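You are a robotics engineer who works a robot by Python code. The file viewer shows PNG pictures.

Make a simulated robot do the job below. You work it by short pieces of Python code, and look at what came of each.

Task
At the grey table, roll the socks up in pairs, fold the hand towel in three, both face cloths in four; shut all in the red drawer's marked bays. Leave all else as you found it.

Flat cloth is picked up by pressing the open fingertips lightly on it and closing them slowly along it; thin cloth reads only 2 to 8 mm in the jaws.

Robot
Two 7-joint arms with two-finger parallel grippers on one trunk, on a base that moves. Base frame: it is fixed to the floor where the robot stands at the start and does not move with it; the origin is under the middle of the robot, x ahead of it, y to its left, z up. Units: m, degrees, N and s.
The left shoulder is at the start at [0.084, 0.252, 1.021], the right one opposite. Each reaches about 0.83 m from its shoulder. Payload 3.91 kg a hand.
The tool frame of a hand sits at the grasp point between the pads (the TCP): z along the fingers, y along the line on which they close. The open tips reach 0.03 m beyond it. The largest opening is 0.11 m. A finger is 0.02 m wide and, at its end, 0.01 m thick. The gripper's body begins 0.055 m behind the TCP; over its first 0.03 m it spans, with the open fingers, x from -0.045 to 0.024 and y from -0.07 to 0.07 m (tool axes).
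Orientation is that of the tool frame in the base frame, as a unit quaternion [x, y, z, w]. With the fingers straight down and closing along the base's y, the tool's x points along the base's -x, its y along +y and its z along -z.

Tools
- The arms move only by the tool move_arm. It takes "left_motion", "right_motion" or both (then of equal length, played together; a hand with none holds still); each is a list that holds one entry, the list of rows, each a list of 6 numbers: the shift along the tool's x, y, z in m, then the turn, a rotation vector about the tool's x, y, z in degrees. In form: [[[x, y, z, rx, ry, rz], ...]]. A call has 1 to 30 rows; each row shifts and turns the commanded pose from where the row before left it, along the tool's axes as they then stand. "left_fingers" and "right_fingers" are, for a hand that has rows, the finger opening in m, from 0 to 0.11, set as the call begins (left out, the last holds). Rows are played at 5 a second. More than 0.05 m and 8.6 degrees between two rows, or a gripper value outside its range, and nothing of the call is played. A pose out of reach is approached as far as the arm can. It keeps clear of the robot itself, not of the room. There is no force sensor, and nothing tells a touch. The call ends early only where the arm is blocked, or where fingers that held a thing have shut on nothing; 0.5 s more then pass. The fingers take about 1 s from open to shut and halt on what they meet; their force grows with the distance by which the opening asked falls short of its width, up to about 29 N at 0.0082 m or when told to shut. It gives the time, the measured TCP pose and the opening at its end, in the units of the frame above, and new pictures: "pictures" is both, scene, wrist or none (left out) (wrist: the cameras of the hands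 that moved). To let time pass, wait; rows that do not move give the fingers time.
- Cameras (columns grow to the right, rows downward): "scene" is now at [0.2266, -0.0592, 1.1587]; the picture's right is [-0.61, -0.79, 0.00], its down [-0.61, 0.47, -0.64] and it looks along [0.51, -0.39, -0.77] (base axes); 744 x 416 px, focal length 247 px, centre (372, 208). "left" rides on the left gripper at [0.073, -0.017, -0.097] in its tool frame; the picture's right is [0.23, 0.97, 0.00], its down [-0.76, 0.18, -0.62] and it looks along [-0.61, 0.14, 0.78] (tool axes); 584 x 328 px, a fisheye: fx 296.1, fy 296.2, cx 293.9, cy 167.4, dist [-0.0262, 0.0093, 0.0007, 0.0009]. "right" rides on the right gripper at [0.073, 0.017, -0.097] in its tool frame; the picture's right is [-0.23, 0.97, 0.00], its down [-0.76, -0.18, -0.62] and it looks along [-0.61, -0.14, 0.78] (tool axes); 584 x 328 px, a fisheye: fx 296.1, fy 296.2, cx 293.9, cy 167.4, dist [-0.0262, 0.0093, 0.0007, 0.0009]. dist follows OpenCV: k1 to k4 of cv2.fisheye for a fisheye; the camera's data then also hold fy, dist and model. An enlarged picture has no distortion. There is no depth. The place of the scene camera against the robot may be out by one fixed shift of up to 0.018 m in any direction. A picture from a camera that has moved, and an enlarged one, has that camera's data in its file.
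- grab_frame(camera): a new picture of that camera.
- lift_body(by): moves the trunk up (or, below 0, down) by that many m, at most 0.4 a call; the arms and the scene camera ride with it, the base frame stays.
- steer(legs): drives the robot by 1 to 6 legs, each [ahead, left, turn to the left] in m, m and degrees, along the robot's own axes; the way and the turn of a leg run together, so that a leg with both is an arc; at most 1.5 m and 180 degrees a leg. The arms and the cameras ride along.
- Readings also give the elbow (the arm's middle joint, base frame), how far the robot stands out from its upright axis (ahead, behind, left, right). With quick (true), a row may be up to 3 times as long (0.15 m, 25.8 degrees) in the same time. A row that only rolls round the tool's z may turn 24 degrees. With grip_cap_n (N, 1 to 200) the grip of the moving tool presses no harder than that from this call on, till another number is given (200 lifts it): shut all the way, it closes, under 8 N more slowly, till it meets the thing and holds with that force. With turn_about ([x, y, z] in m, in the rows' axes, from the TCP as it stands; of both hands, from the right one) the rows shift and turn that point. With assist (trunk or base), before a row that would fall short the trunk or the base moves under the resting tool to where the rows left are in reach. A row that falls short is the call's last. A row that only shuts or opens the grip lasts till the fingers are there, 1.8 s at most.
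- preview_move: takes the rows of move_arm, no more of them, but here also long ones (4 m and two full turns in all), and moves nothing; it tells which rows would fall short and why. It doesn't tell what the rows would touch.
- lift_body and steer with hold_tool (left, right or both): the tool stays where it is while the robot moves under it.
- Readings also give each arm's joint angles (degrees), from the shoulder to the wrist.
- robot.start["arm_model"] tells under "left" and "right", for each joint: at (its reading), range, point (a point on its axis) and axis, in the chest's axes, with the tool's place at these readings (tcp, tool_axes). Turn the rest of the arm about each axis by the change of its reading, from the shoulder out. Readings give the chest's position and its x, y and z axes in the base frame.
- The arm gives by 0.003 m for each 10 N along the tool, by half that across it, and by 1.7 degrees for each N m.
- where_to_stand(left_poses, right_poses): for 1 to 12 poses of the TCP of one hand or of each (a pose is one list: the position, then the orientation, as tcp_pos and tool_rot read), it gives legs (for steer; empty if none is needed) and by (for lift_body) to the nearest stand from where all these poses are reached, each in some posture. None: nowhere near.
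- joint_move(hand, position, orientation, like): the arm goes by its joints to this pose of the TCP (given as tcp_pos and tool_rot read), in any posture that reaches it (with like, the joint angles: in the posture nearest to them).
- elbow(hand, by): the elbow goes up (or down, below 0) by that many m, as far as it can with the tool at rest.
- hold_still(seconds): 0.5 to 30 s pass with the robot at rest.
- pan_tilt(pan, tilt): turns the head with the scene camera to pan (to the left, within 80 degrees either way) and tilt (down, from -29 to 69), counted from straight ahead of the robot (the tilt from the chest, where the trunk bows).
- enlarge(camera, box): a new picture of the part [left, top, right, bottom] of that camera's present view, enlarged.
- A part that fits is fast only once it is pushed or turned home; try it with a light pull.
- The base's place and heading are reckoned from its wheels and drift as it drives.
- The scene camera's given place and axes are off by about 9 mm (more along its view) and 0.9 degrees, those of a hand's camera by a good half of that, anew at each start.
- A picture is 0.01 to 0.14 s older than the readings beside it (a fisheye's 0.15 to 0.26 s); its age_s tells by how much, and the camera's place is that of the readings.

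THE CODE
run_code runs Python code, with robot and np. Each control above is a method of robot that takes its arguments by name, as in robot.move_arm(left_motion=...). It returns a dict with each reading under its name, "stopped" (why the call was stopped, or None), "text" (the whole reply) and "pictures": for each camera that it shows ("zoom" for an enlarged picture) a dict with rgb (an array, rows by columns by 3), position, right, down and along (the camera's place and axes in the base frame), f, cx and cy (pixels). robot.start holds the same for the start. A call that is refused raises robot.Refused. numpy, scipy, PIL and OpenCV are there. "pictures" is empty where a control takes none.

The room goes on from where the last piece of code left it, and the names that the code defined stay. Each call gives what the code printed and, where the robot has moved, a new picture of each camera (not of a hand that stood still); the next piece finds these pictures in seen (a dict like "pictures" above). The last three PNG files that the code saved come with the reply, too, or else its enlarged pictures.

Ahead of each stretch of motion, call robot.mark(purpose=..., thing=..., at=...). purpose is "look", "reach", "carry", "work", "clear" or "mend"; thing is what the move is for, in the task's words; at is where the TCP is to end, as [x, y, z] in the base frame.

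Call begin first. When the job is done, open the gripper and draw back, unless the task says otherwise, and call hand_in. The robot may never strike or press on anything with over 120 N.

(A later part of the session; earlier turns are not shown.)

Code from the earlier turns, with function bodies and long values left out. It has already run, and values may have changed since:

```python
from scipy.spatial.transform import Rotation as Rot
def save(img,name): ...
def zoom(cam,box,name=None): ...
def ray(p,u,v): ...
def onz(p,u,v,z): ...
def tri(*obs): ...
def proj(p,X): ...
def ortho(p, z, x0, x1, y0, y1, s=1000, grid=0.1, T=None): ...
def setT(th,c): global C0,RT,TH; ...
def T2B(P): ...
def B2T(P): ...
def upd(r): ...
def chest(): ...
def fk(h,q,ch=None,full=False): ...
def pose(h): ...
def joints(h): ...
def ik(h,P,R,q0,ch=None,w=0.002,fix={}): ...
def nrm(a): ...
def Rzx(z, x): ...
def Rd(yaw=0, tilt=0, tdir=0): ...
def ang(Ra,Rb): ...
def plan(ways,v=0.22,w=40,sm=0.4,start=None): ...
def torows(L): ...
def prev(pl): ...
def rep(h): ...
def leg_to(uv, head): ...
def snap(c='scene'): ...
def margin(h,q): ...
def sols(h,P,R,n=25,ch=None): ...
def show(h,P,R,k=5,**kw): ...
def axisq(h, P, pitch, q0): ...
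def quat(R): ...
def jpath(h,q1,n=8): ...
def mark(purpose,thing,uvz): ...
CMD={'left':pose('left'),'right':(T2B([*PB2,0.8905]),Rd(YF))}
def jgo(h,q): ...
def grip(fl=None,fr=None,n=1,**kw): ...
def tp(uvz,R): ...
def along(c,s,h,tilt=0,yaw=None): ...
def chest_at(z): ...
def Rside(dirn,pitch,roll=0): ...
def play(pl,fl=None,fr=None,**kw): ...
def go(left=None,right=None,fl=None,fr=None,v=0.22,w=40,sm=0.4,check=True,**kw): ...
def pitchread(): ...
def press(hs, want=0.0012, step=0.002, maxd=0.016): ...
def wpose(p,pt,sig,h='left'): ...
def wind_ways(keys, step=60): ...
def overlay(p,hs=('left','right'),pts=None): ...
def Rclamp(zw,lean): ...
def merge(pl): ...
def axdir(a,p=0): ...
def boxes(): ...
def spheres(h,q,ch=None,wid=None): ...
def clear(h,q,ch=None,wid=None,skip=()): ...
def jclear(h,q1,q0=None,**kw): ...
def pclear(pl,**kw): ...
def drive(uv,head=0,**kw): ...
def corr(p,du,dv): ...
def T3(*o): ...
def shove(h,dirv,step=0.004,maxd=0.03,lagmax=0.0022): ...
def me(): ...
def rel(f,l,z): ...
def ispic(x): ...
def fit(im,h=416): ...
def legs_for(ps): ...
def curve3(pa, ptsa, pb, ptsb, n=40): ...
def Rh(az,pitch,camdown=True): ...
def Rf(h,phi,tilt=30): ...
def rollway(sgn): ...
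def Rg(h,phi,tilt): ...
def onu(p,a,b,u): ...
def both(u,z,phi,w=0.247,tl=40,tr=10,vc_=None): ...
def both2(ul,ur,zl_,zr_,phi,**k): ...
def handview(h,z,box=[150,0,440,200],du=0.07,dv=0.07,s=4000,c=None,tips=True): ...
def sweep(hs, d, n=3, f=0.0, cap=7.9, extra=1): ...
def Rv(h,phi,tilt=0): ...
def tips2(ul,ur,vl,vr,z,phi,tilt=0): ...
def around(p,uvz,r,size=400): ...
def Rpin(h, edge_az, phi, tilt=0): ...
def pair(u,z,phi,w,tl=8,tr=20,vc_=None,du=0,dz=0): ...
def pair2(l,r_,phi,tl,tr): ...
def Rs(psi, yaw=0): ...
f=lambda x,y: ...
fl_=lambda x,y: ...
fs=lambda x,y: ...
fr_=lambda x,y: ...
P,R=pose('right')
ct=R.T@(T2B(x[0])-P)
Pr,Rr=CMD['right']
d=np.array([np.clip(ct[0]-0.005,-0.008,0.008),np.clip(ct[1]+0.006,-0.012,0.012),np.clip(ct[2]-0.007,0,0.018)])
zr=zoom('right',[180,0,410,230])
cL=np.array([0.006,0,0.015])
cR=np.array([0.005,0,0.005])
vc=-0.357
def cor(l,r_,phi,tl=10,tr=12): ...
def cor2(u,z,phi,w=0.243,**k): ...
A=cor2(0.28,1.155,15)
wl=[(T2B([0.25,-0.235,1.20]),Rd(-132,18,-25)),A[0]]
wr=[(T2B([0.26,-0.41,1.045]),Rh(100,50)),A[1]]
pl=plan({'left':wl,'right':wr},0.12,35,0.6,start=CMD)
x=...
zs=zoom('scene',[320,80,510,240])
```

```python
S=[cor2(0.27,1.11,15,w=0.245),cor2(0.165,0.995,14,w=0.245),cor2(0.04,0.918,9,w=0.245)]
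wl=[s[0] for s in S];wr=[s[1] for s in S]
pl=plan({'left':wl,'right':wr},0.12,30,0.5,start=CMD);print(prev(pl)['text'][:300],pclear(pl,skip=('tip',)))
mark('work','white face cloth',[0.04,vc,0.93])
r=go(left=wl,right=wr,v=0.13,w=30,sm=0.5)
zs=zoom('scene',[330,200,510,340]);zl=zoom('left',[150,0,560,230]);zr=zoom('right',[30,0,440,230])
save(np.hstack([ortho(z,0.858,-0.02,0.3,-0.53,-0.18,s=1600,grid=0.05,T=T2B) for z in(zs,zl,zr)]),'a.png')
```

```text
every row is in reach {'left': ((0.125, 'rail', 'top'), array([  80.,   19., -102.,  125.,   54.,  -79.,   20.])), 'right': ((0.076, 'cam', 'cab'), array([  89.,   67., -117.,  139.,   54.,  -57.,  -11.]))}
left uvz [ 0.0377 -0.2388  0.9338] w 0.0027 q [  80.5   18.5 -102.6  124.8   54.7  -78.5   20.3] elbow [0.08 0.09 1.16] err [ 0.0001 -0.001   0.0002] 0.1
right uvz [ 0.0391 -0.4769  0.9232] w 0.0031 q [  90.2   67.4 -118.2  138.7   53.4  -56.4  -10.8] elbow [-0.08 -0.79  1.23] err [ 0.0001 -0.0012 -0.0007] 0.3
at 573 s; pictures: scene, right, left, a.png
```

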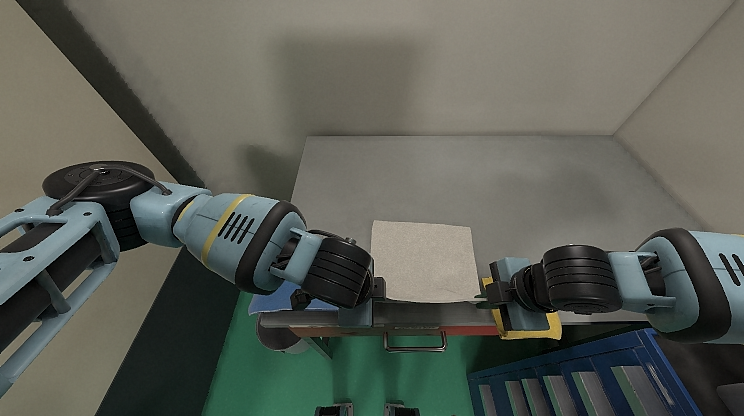

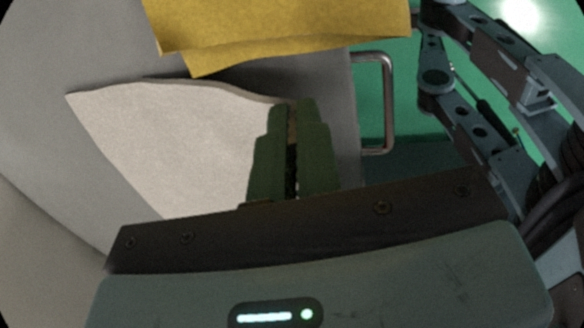

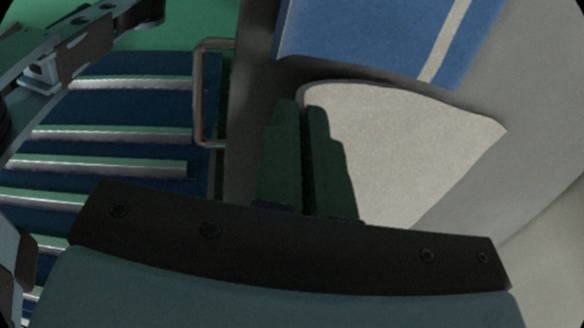

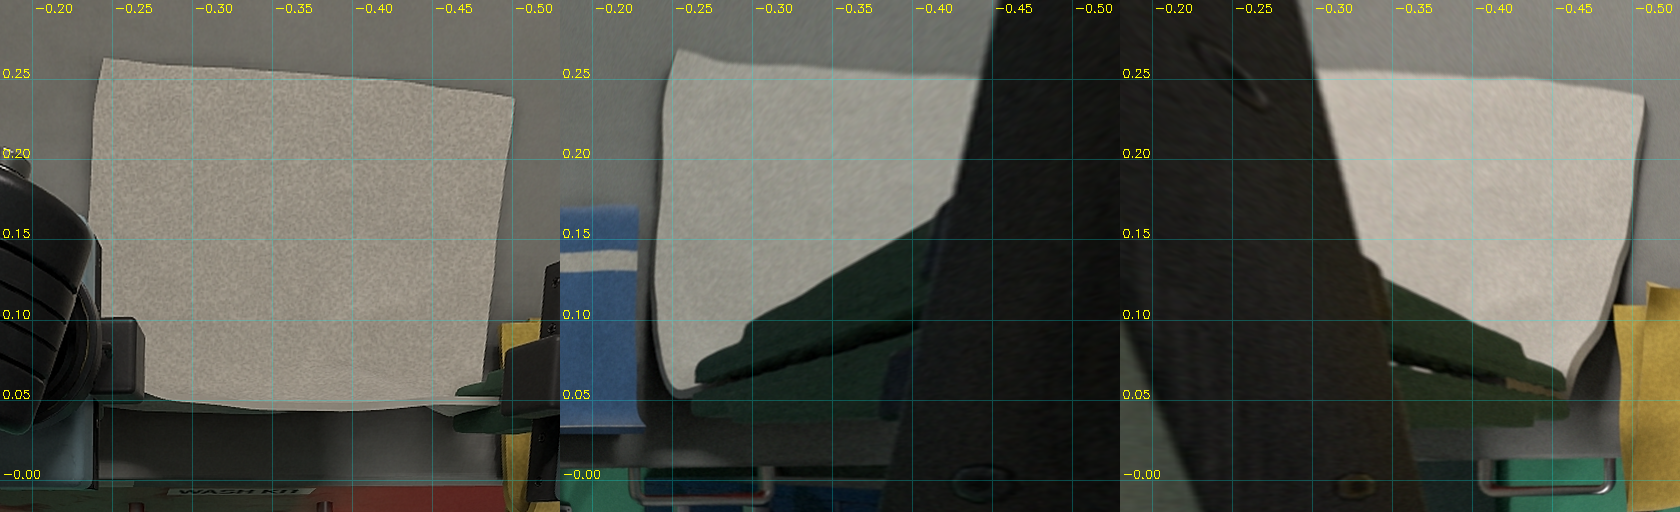

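```python
S=[cor([0.075,-0.238,0.955],[0.066,-0.483,0.957],3,12,12),cor([0.14,-0.244,0.975],[0.122,-0.489,0.977],-7,17,12),cor([0.205,-0.250,0.945],[0.18,-0.495,0.952],-18,24,12),cor([0.232,-0.253,0.915],[0.204,-0.498,0.926],-23,27,12)]
E=cor([0.249,-0.254,0.888],[0.220,-0.500,0.902],-25,28,12)
wl=[s[0] for s in S];wr=[s[1] for s in S]
pl=plan({'left':wl+[E[0]],'right':wr+[E[1]]},0.1,30,0.4,start=CMD);print(prev(pl)['text'][:300],pclear(pl,skip=('tip',)))
mark('work','white face cloth',[0.24,-0.375,0.905])
r=go(left=wl,right=wr,v=0.1,w=30,sm=0.4)
zs=zoom('scene',[330,180,510,320]);zl=zoom('left',[100,0,500,230]);zr=zoom('right',[80,0,480,230])
save(np.hstack([ortho(z,0.858,0.06,0.32,-0.53,-0.18,s=1600,grid=0.05,T=T2B) for z in(zs,zl,zr)]),'a.png')
```

```text
every row is in reach {'left': ((0.067, 'rail', 'top'), array([ 74.,   5., -80.,  45., 105., -79., -51.])), 'right': ((0.078, 'rail', 'top'), array([  88.,   36., -108.,   69.,  115.,  -81.,  -61.]))}
left uvz [ 0.2378 -0.2517  0.9295] w 0.0027 q [ 75.1  10.7 -81.7  59.8 104.1 -76.9 -41.7] elbow [0.08 0.05 1.14] err [-0.0005 -0.0001 -0.0003] 0.2
right uvz [ 0.2073 -0.4945  0.9308] w 0.0031 q [  91.3   41.  -108.1   79.   113.6  -78.8  -56.1] elbow [ 0.04 -0.69  1.22] err [ 0.001  -0.0003 -0.0007] 0.3
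at 576 s; pictures: scene, right, left, a.png
```

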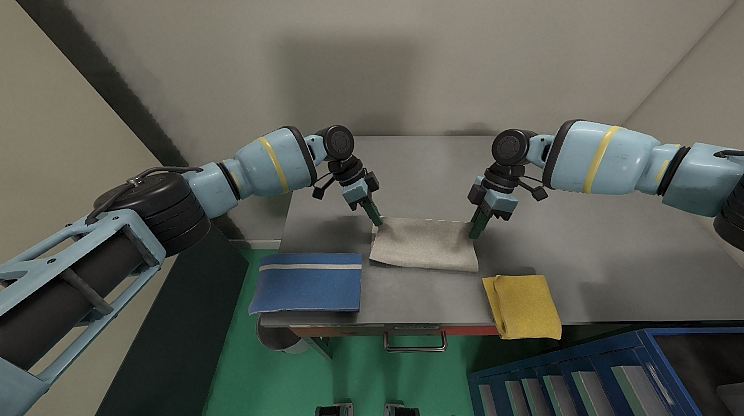

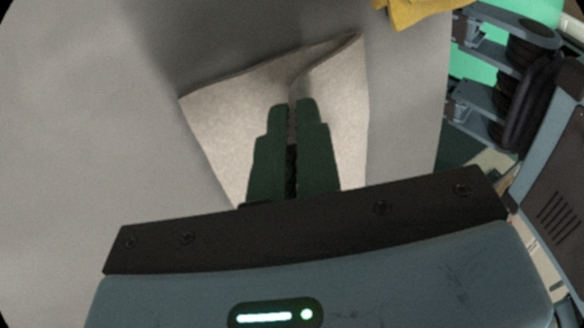

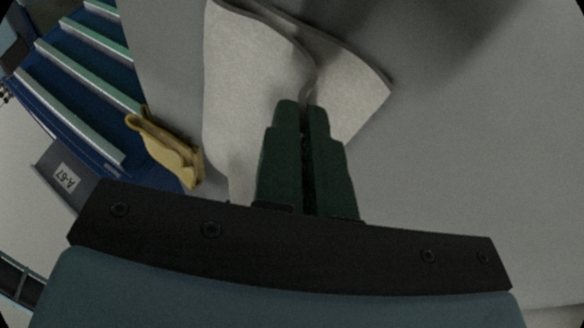

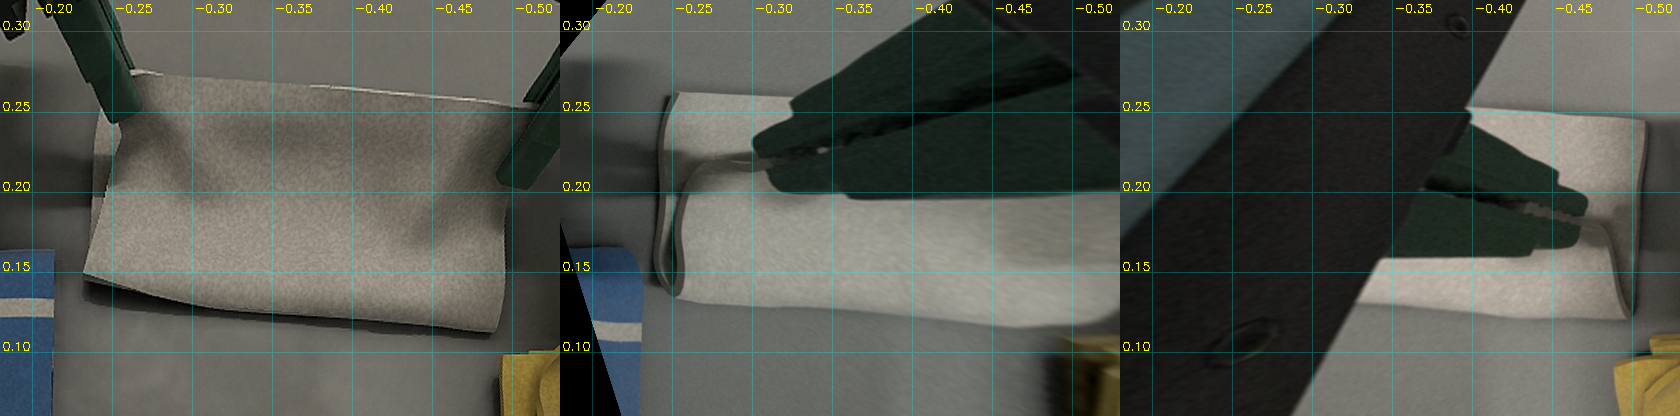

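```python
E=cor([0.248,-0.250,0.888],[0.221,-0.499,0.902],-25,28,12)
r=go(left=[E[0]],right=[E[1]],v=0.06,w=30,sm=0.3)
mark('clear','white face cloth',[0.27,-0.375,0.95])
grip(fl=0.02,fr=0.02)
S=[cor([0.262,-0.229,0.891],[0.238,-0.519,0.905],-21,28,12),cor([0.265,-0.195,0.935],[0.235,-0.55,0.95],-10,22,10)]
r=go(left=[s[0] for s in S],right=[s[1] for s in S],v=0.08,w=30,sm=0.3)
zs=zoom('scene',[340,190,500,300]);zl=zoom('left',[160,40,440,220]);zr=zoom('right',[140,40,420,220])
save(np.hstack([fit(zs['rgb'],500),ortho(zs,0.862,0.06,0.32,-0.53,-0.18,s=1925,grid=0.05,T=T2B)[:500]]),'a.png');save(np.hstack([zl['rgb'],zr['rgb']]),'b.png')
```

```text
left uvz [ 0.2547 -0.2493  0.9026] w 0.0027 q [ 73.5   5.3 -80.8  46.  105.2 -79.1 -49.8] elbow [0.08 0.01 1.13] err [-0.0001 -0.0011  0.    ] 0.5
right uvz [ 0.2247 -0.4953  0.9063] w 0.0031 q [  88.3   35.8 -108.9   68.3  116.1  -80.3  -61.7] elbow [ 0.05 -0.66  1.2 ] err [ 0.0012 -0.0002 -0.0011] 0.3
left uvz [ 0.2548 -0.2489  0.9023] w 0.0198 q [ 73.3   5.5 -80.5  46.1 105.4 -79.  -50.2] elbow [0.08 0.02 1.13] t 578.6
right uvz [ 0.2246 -0.4963  0.9062] w 0.0201 q [  88.3   35.9 -108.9   68.3  116.1  -80.4  -61.7] elbow [ 0.05 -0.66  1.2 ] t 578.6
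left uvz [ 0.268  -0.1952  0.9508] w 0.0198 q [ 80.7  19.5 -85.3  70.8  97.  -73.  -40.6] elbow [0.09 0.1  1.17] err [ 0.0002 -0.0002 -0.0001] 0.3
right uvz [ 0.2372 -0.547   0.9552] w 0.0201 q [  97.    48.3 -109.8   83.4  106.7  -72.6  -59.1] elbow [ 0.02 -0.72  1.25] err [ 0.0012 -0.001  -0.0005] 0.3
at 581 s; pictures: scene, right, left, a.png, b.png
```

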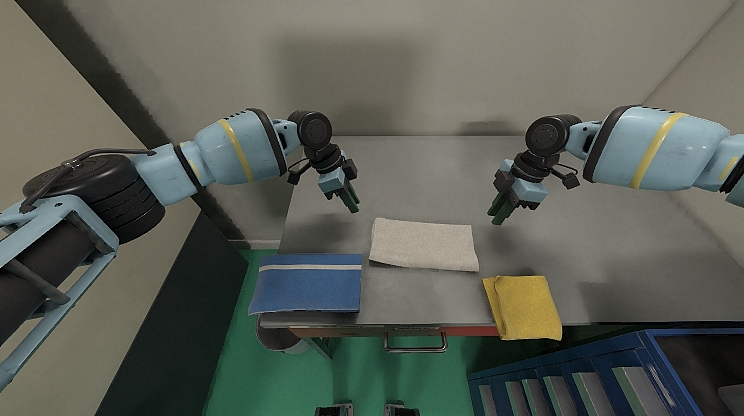

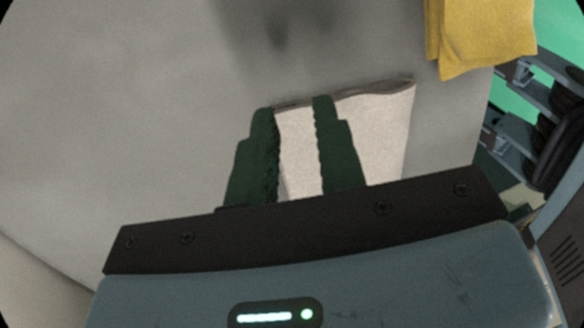

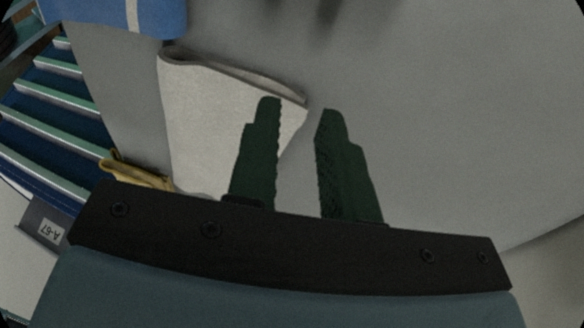

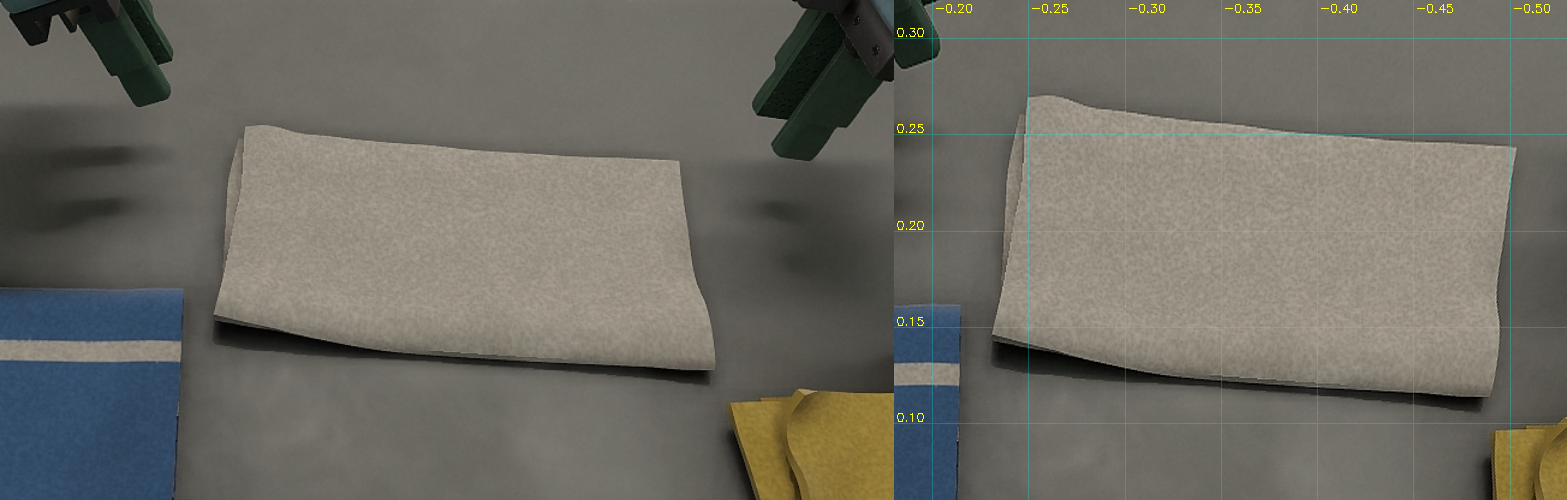

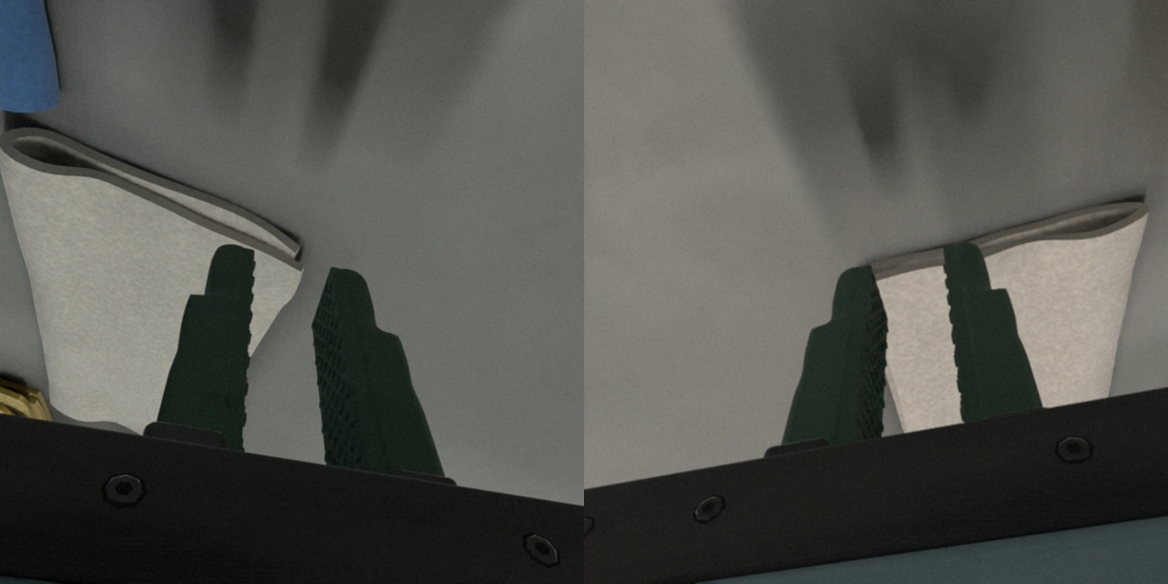

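```python
mark('reach','white face cloth',[0.185,-0.487,0.90])
R3=Rs(9,-5)
wl=[(T2B([0.22,-0.08,1.02]),Rv('left',5,12)),(T2B([0.17,0.06,1.05]),Rv('left',20,5))]
wr=[(T2B([0.21,-0.52,0.955]),Rd(42,8,100)),tp([0.184,-0.488,0.897],R3)]
r=go(left=wl,right=wr,fl=0.033,fr=0.042,v=0.15,w=41)
b,zr=handview('right',0.866,box=[130,0,460,220],du=0.085,dv=0.085,s=3300)
save(np.hstack([b,fit(zr['rgb'],b.shape[0])]),'a.png')
```

```text
left uvz [0.1701 0.0591 1.0508] w 0.0328 q [ 91.8  70.5 -89.2 127.4  71.3 -72.7 -31.2] elbow [-0.09  0.32  1.25] err [ 0.0001 -0.0009  0.0008] 0.2
right uvz [ 0.1842 -0.4945  0.9309] w 0.0421 q [  99.6   51.6 -117.5  106.1   89.1  -56.9   57.8] elbow [-0.   -0.74  1.25] err [ 0.0007 -0.0011 -0.0007] 0.3
at 584 s; pictures: scene, right, left, a.png
```

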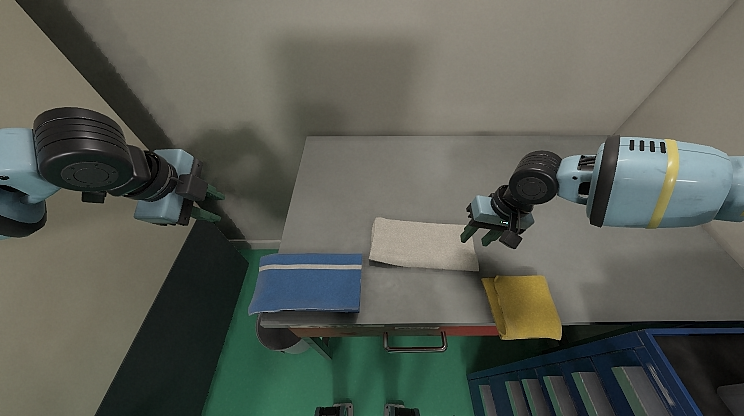

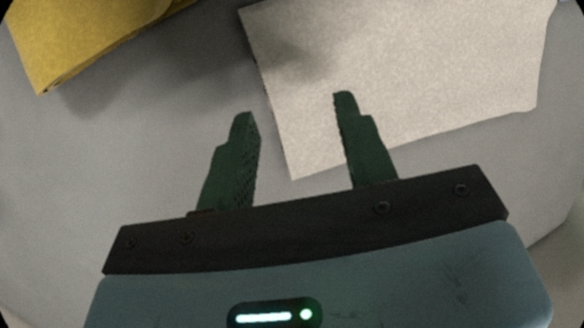

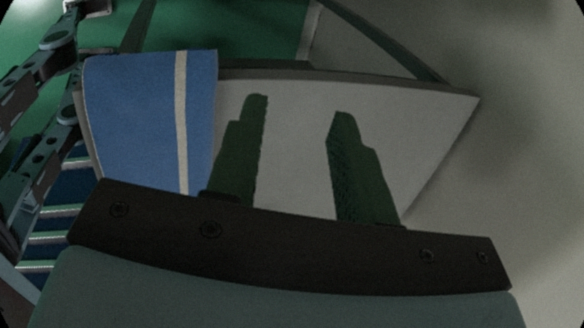

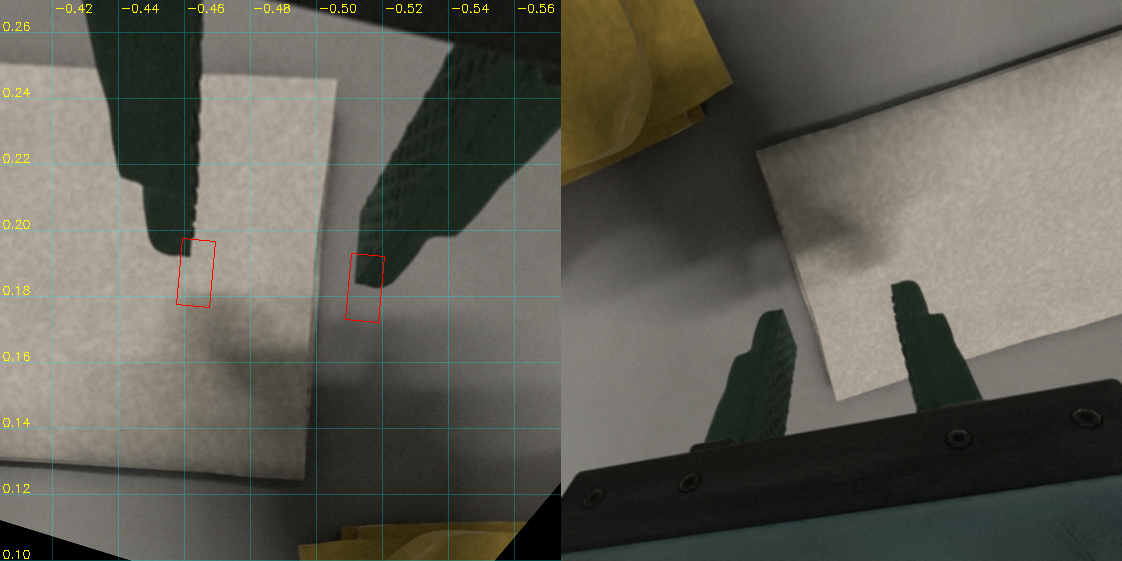

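```python
R3=Rs(9,-5)
r=go(right=[tp([0.186,-0.485,0.876],R3),tp([0.186,-0.485,0.8595],R3)],v=[0.07,0.04],sm=0.2)
press('right',want=0.0009,step=0.0012,maxd=0.005)
sweep(['right'],[0.001,0.012,0.001],n=2,cap=14)
grip(fr=0,grip_cap_n=200)
a=zoom('right',[200,20,400,180])['rgb']
mark('work','white face cloth',[0.2,-0.275,0.91])
r=go(right=[tp([0.188,-0.468,0.885],Rs(6,-5)),tp([0.191,-0.44,0.93],Rs(0,-5))],v=0.08,sm=0.3)
zs=zoom('scene',[360,195,500,285])
save(np.hstack([a,fit(zs['rgb'],584)]),'a.png')
```

```text
right uvz [ 0.1864 -0.4915  0.8941] w 0.0421 q [  94.8   49.2 -117.8  102.3   86.6  -53.4   57.6] elbow [ 0.01 -0.73  1.23] err [ 0.0009 -0.001   0.    ] 0.2
{'right': (np.float64(0.8941), np.float64(0.0))} pitch 7.510
{'right': (np.float64(0.8929), np.float64(0.0011))} pitch 7.498
right uvz [ 0.1879 -0.4787  0.8941] w 0.0196 q [  94.5   47.6 -117.3  102.2   86.2  -53.7   59.4] elbow [ 0.02 -0.72  1.23] 586.8
right uvz [ 0.1878 -0.4784  0.8946] w 0.0103 q [  94.4   47.8 -117.2  102.3   86.   -53.4   59.2] elbow [ 0.02 -0.72  1.23] t 587.8
right uvz [ 0.1921 -0.4408  0.9644] w 0.0102 q [ 103.4   39.9 -116.1  105.6   88.4  -67.5   69.6] elbow [ 0.04 -0.68  1.27] err [ 0.0011 -0.0008 -0.0006] 0.2
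at 590 s; pictures: scene, right, a.png
```

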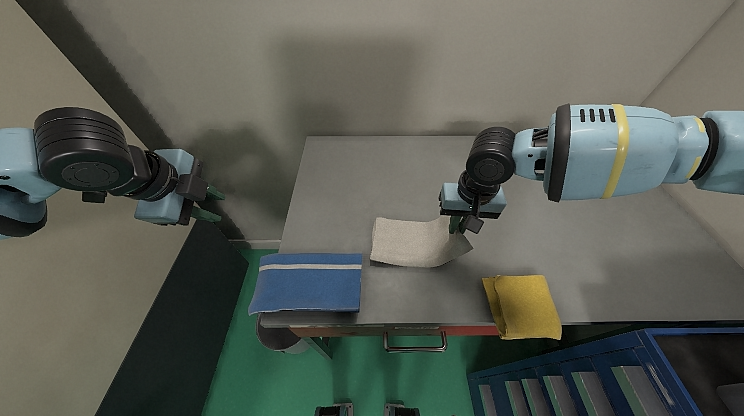

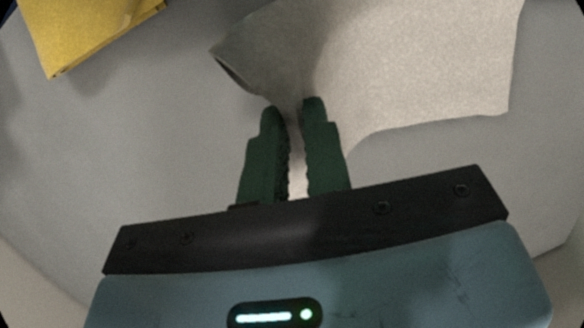

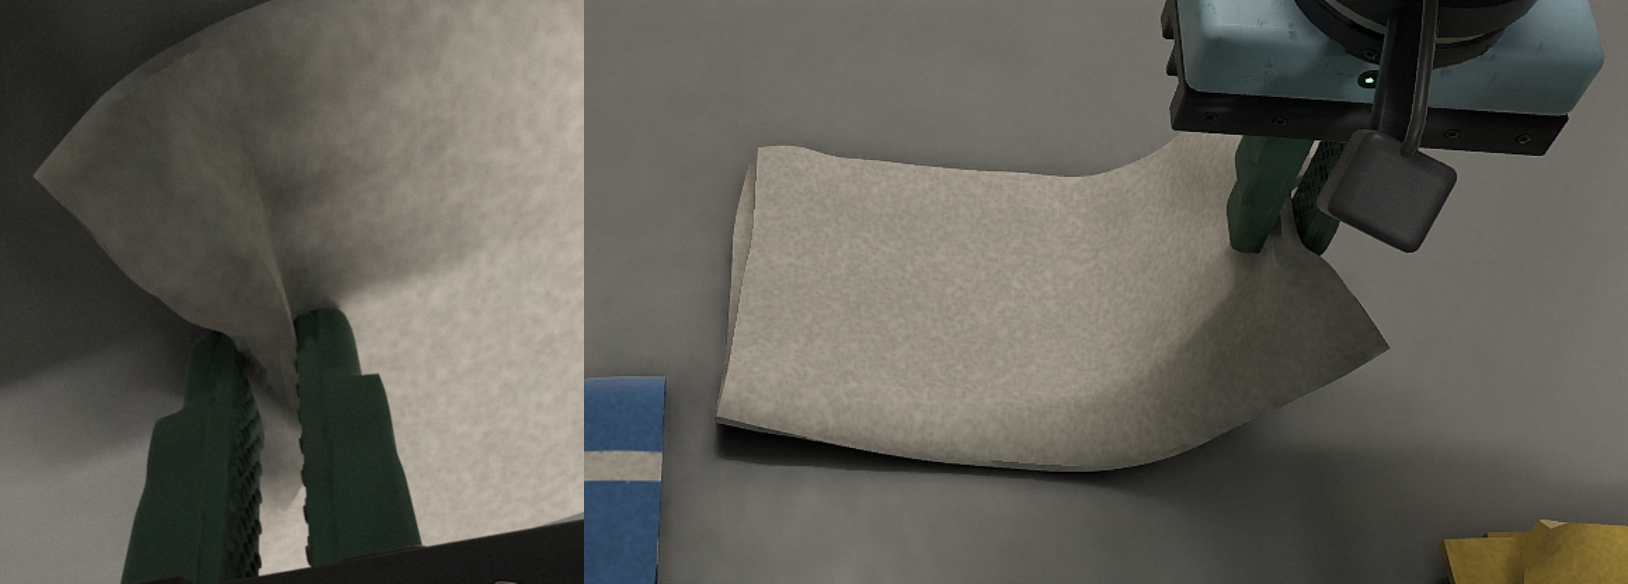

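```python
W=[tp([0.195,-0.392,0.95],Rs(-10,-5)),tp([0.199,-0.342,0.938],Rs(-24,-5)),tp([0.202,-0.308,0.906],Rs(-35,-5))]
E=tp([0.203,-0.293,0.886],Rs(-38,-5))
pl=plan({'right':W+[E]},0.1,30,0.4,start=CMD);print(prev(pl)['text'][:300],pclear(pl,skip=('tip',)))
r=go(right=W,v=0.1,w=30,sm=0.4)
zr=zoom('right',[100,0,480,220]);zs=zoom('scene',[340,195,480,285])
save(np.hstack([zr['rgb'],fit(zs['rgb'],584)]),'a.png');save(ortho(zs,0.862,0.08,0.30,-0.43,-0.18,s=2400,grid=0.05,T=T2B),'b.png')
```

```text
every row is in reach {'right': ((0.068, 'rail', 'top'), array([  92.,  -13., -124.,   58.,   94.,  -96.,   76.]))}
right uvz [ 0.2046 -0.2893  0.9347] w 0.0106 q [  97.    -6.5 -122.3   68.5   94.5  -94.    78.7] elbow [ 0.1  -0.43  1.24] err [ 0.0009 -0.0013  0.    ] 0.4
at 593 s; pictures: scene, right, a.png, b.png
```

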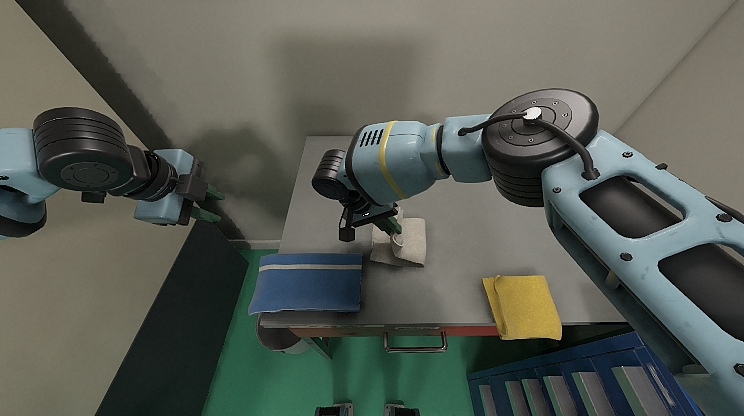

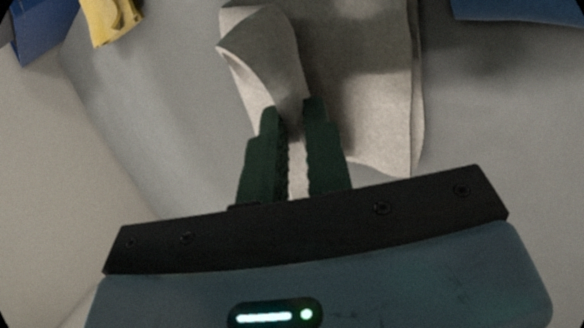

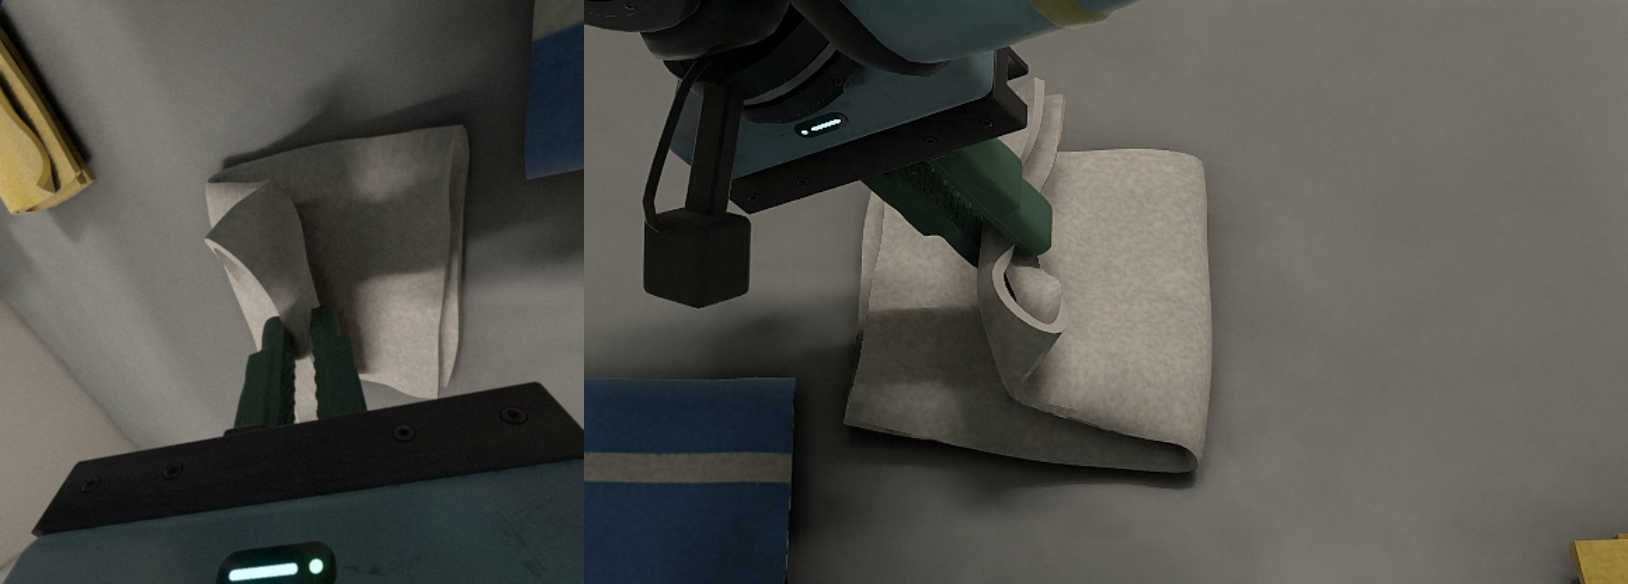

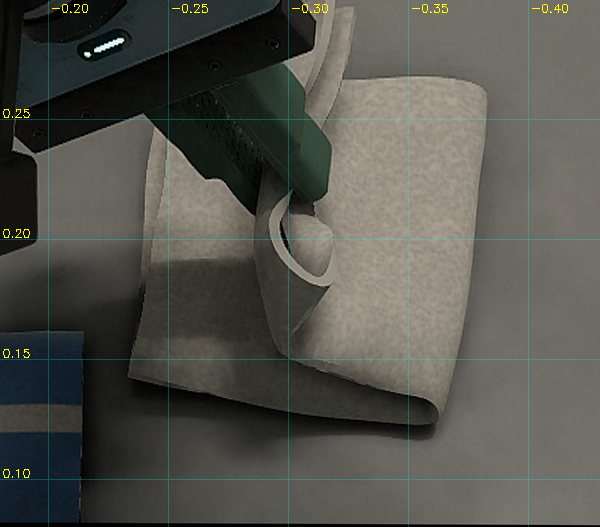

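```python
r=go(right=[tp([0.202,-0.290,0.886],Rs(-38,-5))],v=0.06,w=30,sm=0.3)
mark('clear','white face cloth',[0.205,-0.22,0.94])
r=go(right=[tp([0.202,-0.287,0.888],Rs(-36,-5))],fr=0.032,v=0.01,sm=0.3)
r=go(right=[tp([0.205,-0.253,0.891],Rs(-28,-5)),tp([0.206,-0.232,0.91],Rs(-20,-5))],v=0.07,w=30,sm=0.3)
zr=zoom('right',[110,0,340,190]);zs=zoom('scene',[350,200,450,275])
save(np.hstack([zr['rgb'],fit(zs['rgb'],584)[:,150:900]]),'a.png')
```

```text
right uvz [ 0.2051 -0.2698  0.9135] w 0.0106 q [  92.3  -12.7 -123.8   58.3   93.8  -96.3   76. ] elbow [ 0.09 -0.39  1.21] err [ 0.0013 -0.0013 -0.0001] 0.2
right uvz [ 0.2047 -0.2674  0.9161] w 0.0316 q [  93.   -11.7 -122.8   60.    93.8  -95.3   76.4] elbow [ 0.09 -0.4   1.22] err [ 0.0009 -0.0009 -0.0002] 0.1
right uvz [ 0.2079 -0.2215  0.9424] w 0.0316 q [  96.6   -8.  -115.6   66.3   95.7  -85.9   78.3] elbow [ 0.1  -0.42  1.24] err [ 0.0009 -0.0014 -0.0005] 0.2
at 596 s; pictures: scene, right, a.png
```

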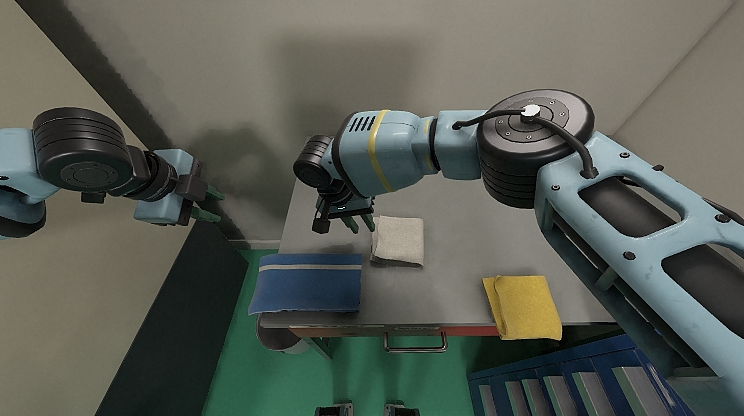

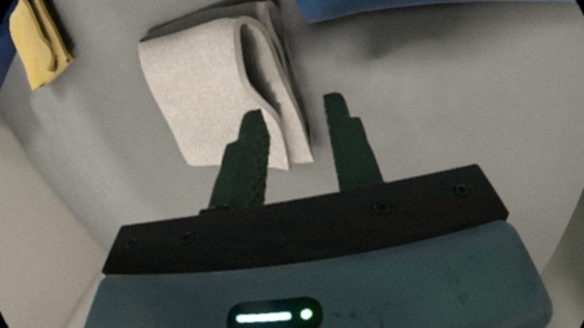

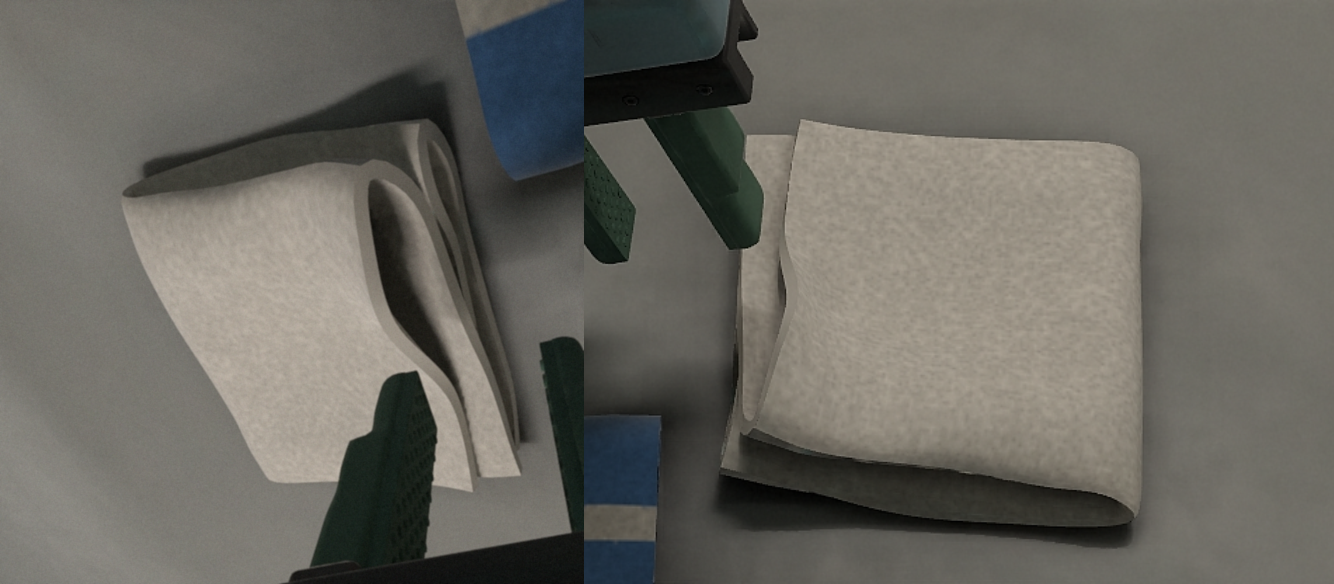

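```python
R4_=Rs(0,-5)
mark('work','white face cloth',[0.19,-0.312,0.907])
r=go(right=[tp([0.20,-0.26,0.932],Rs(-10,-5)),tp([0.19,-0.31,0.912],R4_),tp([0.19,-0.312,0.89],R4_),tp([0.19,-0.312,0.874],R4_)],fr=0.07,v=[0.1,0.1,0.06,0.04],w=30,sm=0.3)
press('right',want=0.0013,step=0.0018,maxd=0.01)
a=zoom('scene',[350,200,450,285])['rgb']
Pr,Rr=CMD['right'];Pe=Pr+RT@[-0.159,-0.05,0];mark('carry','white face cloth',B2T(Pe))
r=go(right=[(Pe,Rs(0,0))],v=0.09,sm=0.5)
zs=zoom('scene',[370,260,510,360]);save(np.vstack([a,zs['rgb']]),'a.png')
```

```text
right uvz [ 0.1911 -0.3128  0.9085] w 0.0697 q [  95.6   18.9 -115.4   93.8   86.2  -64.1   81. ] elbow [ 0.1  -0.57  1.23] err [ 0.0011 -0.0008 -0.0005] 0.2
{'right': (np.float64(0.909), np.float64(-0.0005))} pitch 7.585
{'right': (np.float64(0.9072), np.float64(0.0001))} pitch 7.579
{'right': (np.float64(0.9054), np.float64(0.0007))} pitch 7.579
{'right': (np.float64(0.9048), np.float64(0.0005))} pitch 7.574
{'right': (np.float64(0.904), np.float64(0.0009))} pitch 7.574
{'right': (np.float64(0.9034), np.float64(0.0015))} pitch 7.579
right uvz [ 0.0326 -0.3629  0.9045] w 0.0695 q [  96.3   29.9 -123.2  128.7   66.3  -64.9  104.1] elbow [ 0.07 -0.64  1.24] err [ 0.0016 -0.0009  0.0011] 0.2
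at 604 s; pictures: scene, right, a.png
```

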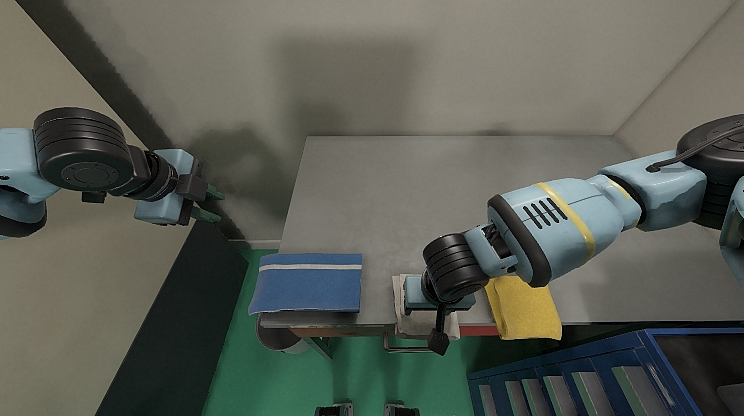

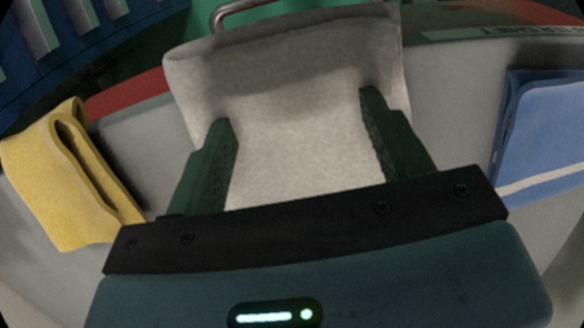

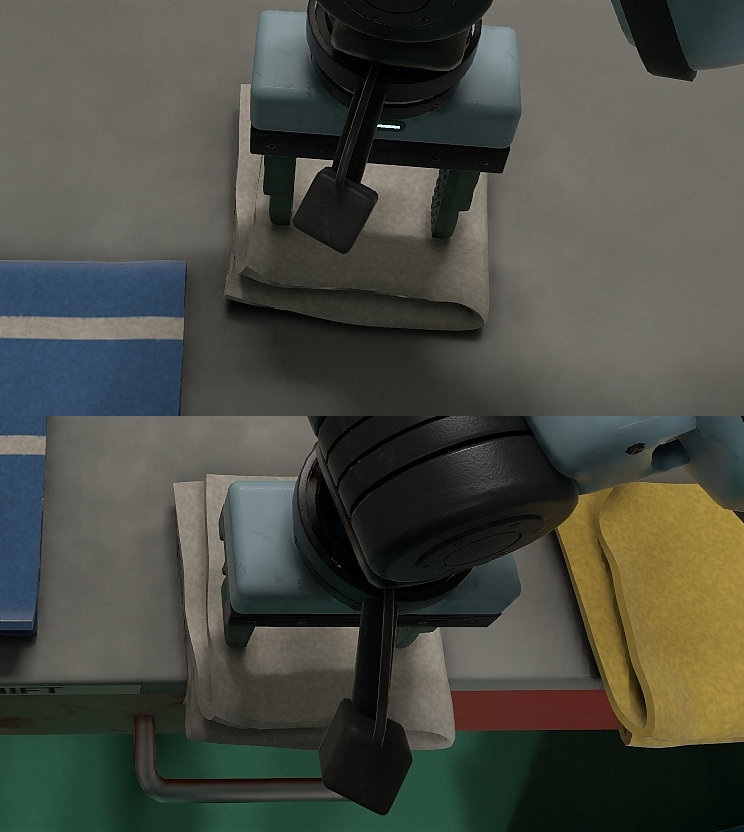

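```python
def chest_for(u,v,a):
    cp,cR=chest();u0,v0,a0=me();Rz=Rot.from_euler('z',a-a0,degrees=True).as_matrix()
    return T2B([u,v,0])+Rz@(cp-T2B([u0,v0,0])),Rz@cR
def Rj(az,pitch,side):
    # jaws close in the upright plane of the tool; camera on the left (side=+1) or right (-1) of the pointing direction
    a,p=np.radians([az,pitch]);return Rzx([np.cos(a)*np.cos(p),np.sin(a)*np.cos(p),-np.sin(p)],side*np.array([-np.sin(a),np.cos(a),0]))
PS={'handle':None,
 'towel pick':tp([0.093,-0.012,0.862],Rj(-80,22,-1)),'towel hi':tp([-0.08,-0.3,1.12],Rj(-85,70,-1)),'towel a':tp([-0.08,-0.60,0.96],Rj(-90,75,-1)),'towel b':tp([-0.08,-0.395,0.725],Rj(-90,68,-1)),
 'push a':tp([-0.125,-0.49,0.725],Rj(0,55,1)),'push b':tp([-0.04,-0.49,0.725],Rj(0,55,1)),
 'y pick':tp([0.0,-0.565,0.862],Rj(-10,25,1)),'y a':tp([-0.145,-0.60,0.84],Rj(-90,70,1)),'y b':tp([-0.145,-0.52,0.725],Rj(-90,62,1)),
 'w pick':tp([0.0,-0.365,0.862],Rj(-5,25,1)),'w a':tp([-0.145,-0.47,0.84],Rj(-90,75,1)),'w b':tp([-0.145,-0.385,0.725],Rj(-90,72,1))}
del PS['handle']
for st in[(-0.48,-0.30,-20),(-0.48,-0.36,-15)]:
    ch=chest_for(*st);print(st);q=np.array([60,30,-80,70,100,-60,40.])
    for k,(P,R) in PS.items():
        q,e,a=ik('left',P,R,q,ch,w=0.003,fix={});pts=fk('left',q,ch,full=True)[2];print('  ',k,q.round(),round(e,3),round(a),'elbow',B2T(pts[3]).round(2))
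```

```text
(-0.48, -0.3, -20)
   towel pick [ 25.  59. -31.  52. 145. -72. -21.] 0.0 0 elbow [-0.22  0.16  1.09]
   towel hi [  73.   41.  -46.  126.   85. -103.  101.] 0.0 0 elbow [-0.08  0.04  1.17]
   towel a [ 75.  -7. -71.  65.  62. -84.  87.] 0.0 0 elbow [-0.12 -0.24  1.14]
   towel b [ 48.  26. -78.  86.  51. -55.  79.] 0.0 0 elbow [-0.15 -0.03  1.03]
   push a [  63.  -10. -117.   68.   30.  -79.   34.] 0.0 0 elbow [-0.17 -0.24  1.07]
   push b [  66.   -9. -115.   57.   33.  -69.   25.] 0.0 0 elbow [-0.16 -0.23  1.08]
   y pick [  75.  -16. -122.   61.   16.  -81.   32.] 0.0 0 elbow [-0.16 -0.27  1.12]
   y a [  76.   -5. -100.   71.   68.  -56.  -78.] 0.0 0 elbow [-0.12 -0.23  1.13]
   y b [  63.    9. -104.   76.   51.  -38.  -76.] 0.0 0 elbow [-0.13 -0.14  1.06]
   w pick [ 46.  22. -86. 102. -25. -93.   7.] 0.0 0 elbow [-0.17 -0.05  1.01]
   w a [ 57.  14. -77.  98.  49. -81. -83.] 0.0 0 elbow [-0.13 -0.1   1.05]
   w b [ 45.  27. -81.  96.  42. -62. -89.] 0.0 0 elbow [-0.16 -0.02  1.02]
(-0.48, -0.36, -15)
   towel pick [ 48.  48. -42.  19. 137. -91. -29.] 0.0 0 elbow [-0.18  0.06  1.09]
   towel hi [  73.   47.  -46.  126.   90. -100.   93.] 0.0 0 elbow [-0.13  0.04  1.18]
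   towel a [ 74.  -2. -73.  76.  63. -85.  87.] 0.0 0 elbow [-0.12 -0.24  1.14]
   towel b [ 49.  30. -80.  89.  55. -53.  73.] 0.0 0 elbow [-0.17 -0.03  1.03]
   push a [  64.   -5. -119.   79.   27.  -81.   36.] 0.0 0 elbow [-0.16 -0.24  1.07]
   push b [  68.   -3. -117.   69.   30.  -70.   27.] 0.0 0 elbow [-0.15 -0.23  1.08]
   y pick [  77.  -11. -123.   73.   12.  -84.   33.] 0.0 0 elbow [-0.14 -0.28  1.13]
   y a [  79.   -0. -104.   81.   68.  -55.  -76.] 0.0 0 elbow [-0.11 -0.23  1.14]
   y b [  65.   13. -109.   83.   51.  -36.  -77.] 0.0 0 elbow [-0.13 -0.14  1.07]
   w pick [ 45.  28. -86. 107. -26. -88.   6.] 0.0 0 elbow [-0.19 -0.04  1.01]
   w a [ 58.  20. -81. 104.  52. -79. -85.] 0.0 0 elbow [-0.14 -0.1   1.06]
   w b [ 47.  32. -85. 100.  45. -59. -94.] 0.0 0 elbow [-0.18 -0.02  1.03]
at 604 s; pictures: none, as the robot has not moved
```

```python
Pr,Rr=CMD['right'];mark('clear','white face cloth',[0.147,-0.567,1.21])
r=go(right=[(Pr+[0,0,0.05],Rr),(T2B([0.147,-0.567,1.21]),Rd(0,35,0))],v=0.2,w=35)
zs=zoom('scene',[370,260,590,360]);save(fit(zs['rgb'],600),'a.png')
mark('reach','red drawer',[-0.051,-0.308,0.768])
drive((-0.43,-0.29),0)
RHd=Rside(-15,35,-90);print((RT.T@RHd).round(2).T)
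Pg=T2B([-0.051,-0.308,0.768])
W=[(T2B([-0.08,-0.12,0.99]),Rj(-8,55,1)),(T2B([-0.115,-0.27,0.87]),Rj(-13,42,1)),(Pg-0.05*RHd[:,2],RHd)]
pl=plan({'left':W+[(Pg,RHd)]},0.18,35,0.4,start=CMD);print(prev(pl)['text'][:300],pclear(pl,skip=('tip',)))
ps=snap('scene');save(ortho(ps,0.858,-0.15,0.3,-0.75,0.1,s=1500,grid=0.05,T=T2B),'b.png')
```

```text
right uvz [ 0.1481 -0.5691  1.2093] w 0.0696 q [ 137.2   78.2 -109.5  135.7   80.2  -78.5   58.1] elbow [-0.15 -0.81  1.31] err [ 0.0011 -0.0021 -0.0007] 0.5
steer None [-0.4376 -0.2877] -0.4
left uvz [-0.0346  0.006   1.0505] w 0.0328 q [ 91.7  70.5 -89.3 127.4  71.3 -72.7 -31.2] elbow [-0.29  0.26  1.25]
right uvz [-0.0564 -0.622   1.2086] w 0.0696 q [ 137.2   78.1 -109.5  135.8   80.1  -78.5   58.2] elbow [-0.35 -0.86  1.31]
[[ 0.26  0.97  0.  ]
 [ 0.55 -0.15  0.82]
 [ 0.79 -0.21 -0.57]]
every row is in reach {'left': ((0.071, 'rail', 'top'), array([  56.,   12., -113.,   89.,  -16.,  -69.,   17.]))}
at 609 s; pictures: scene, right, left, a.png, b.png
```

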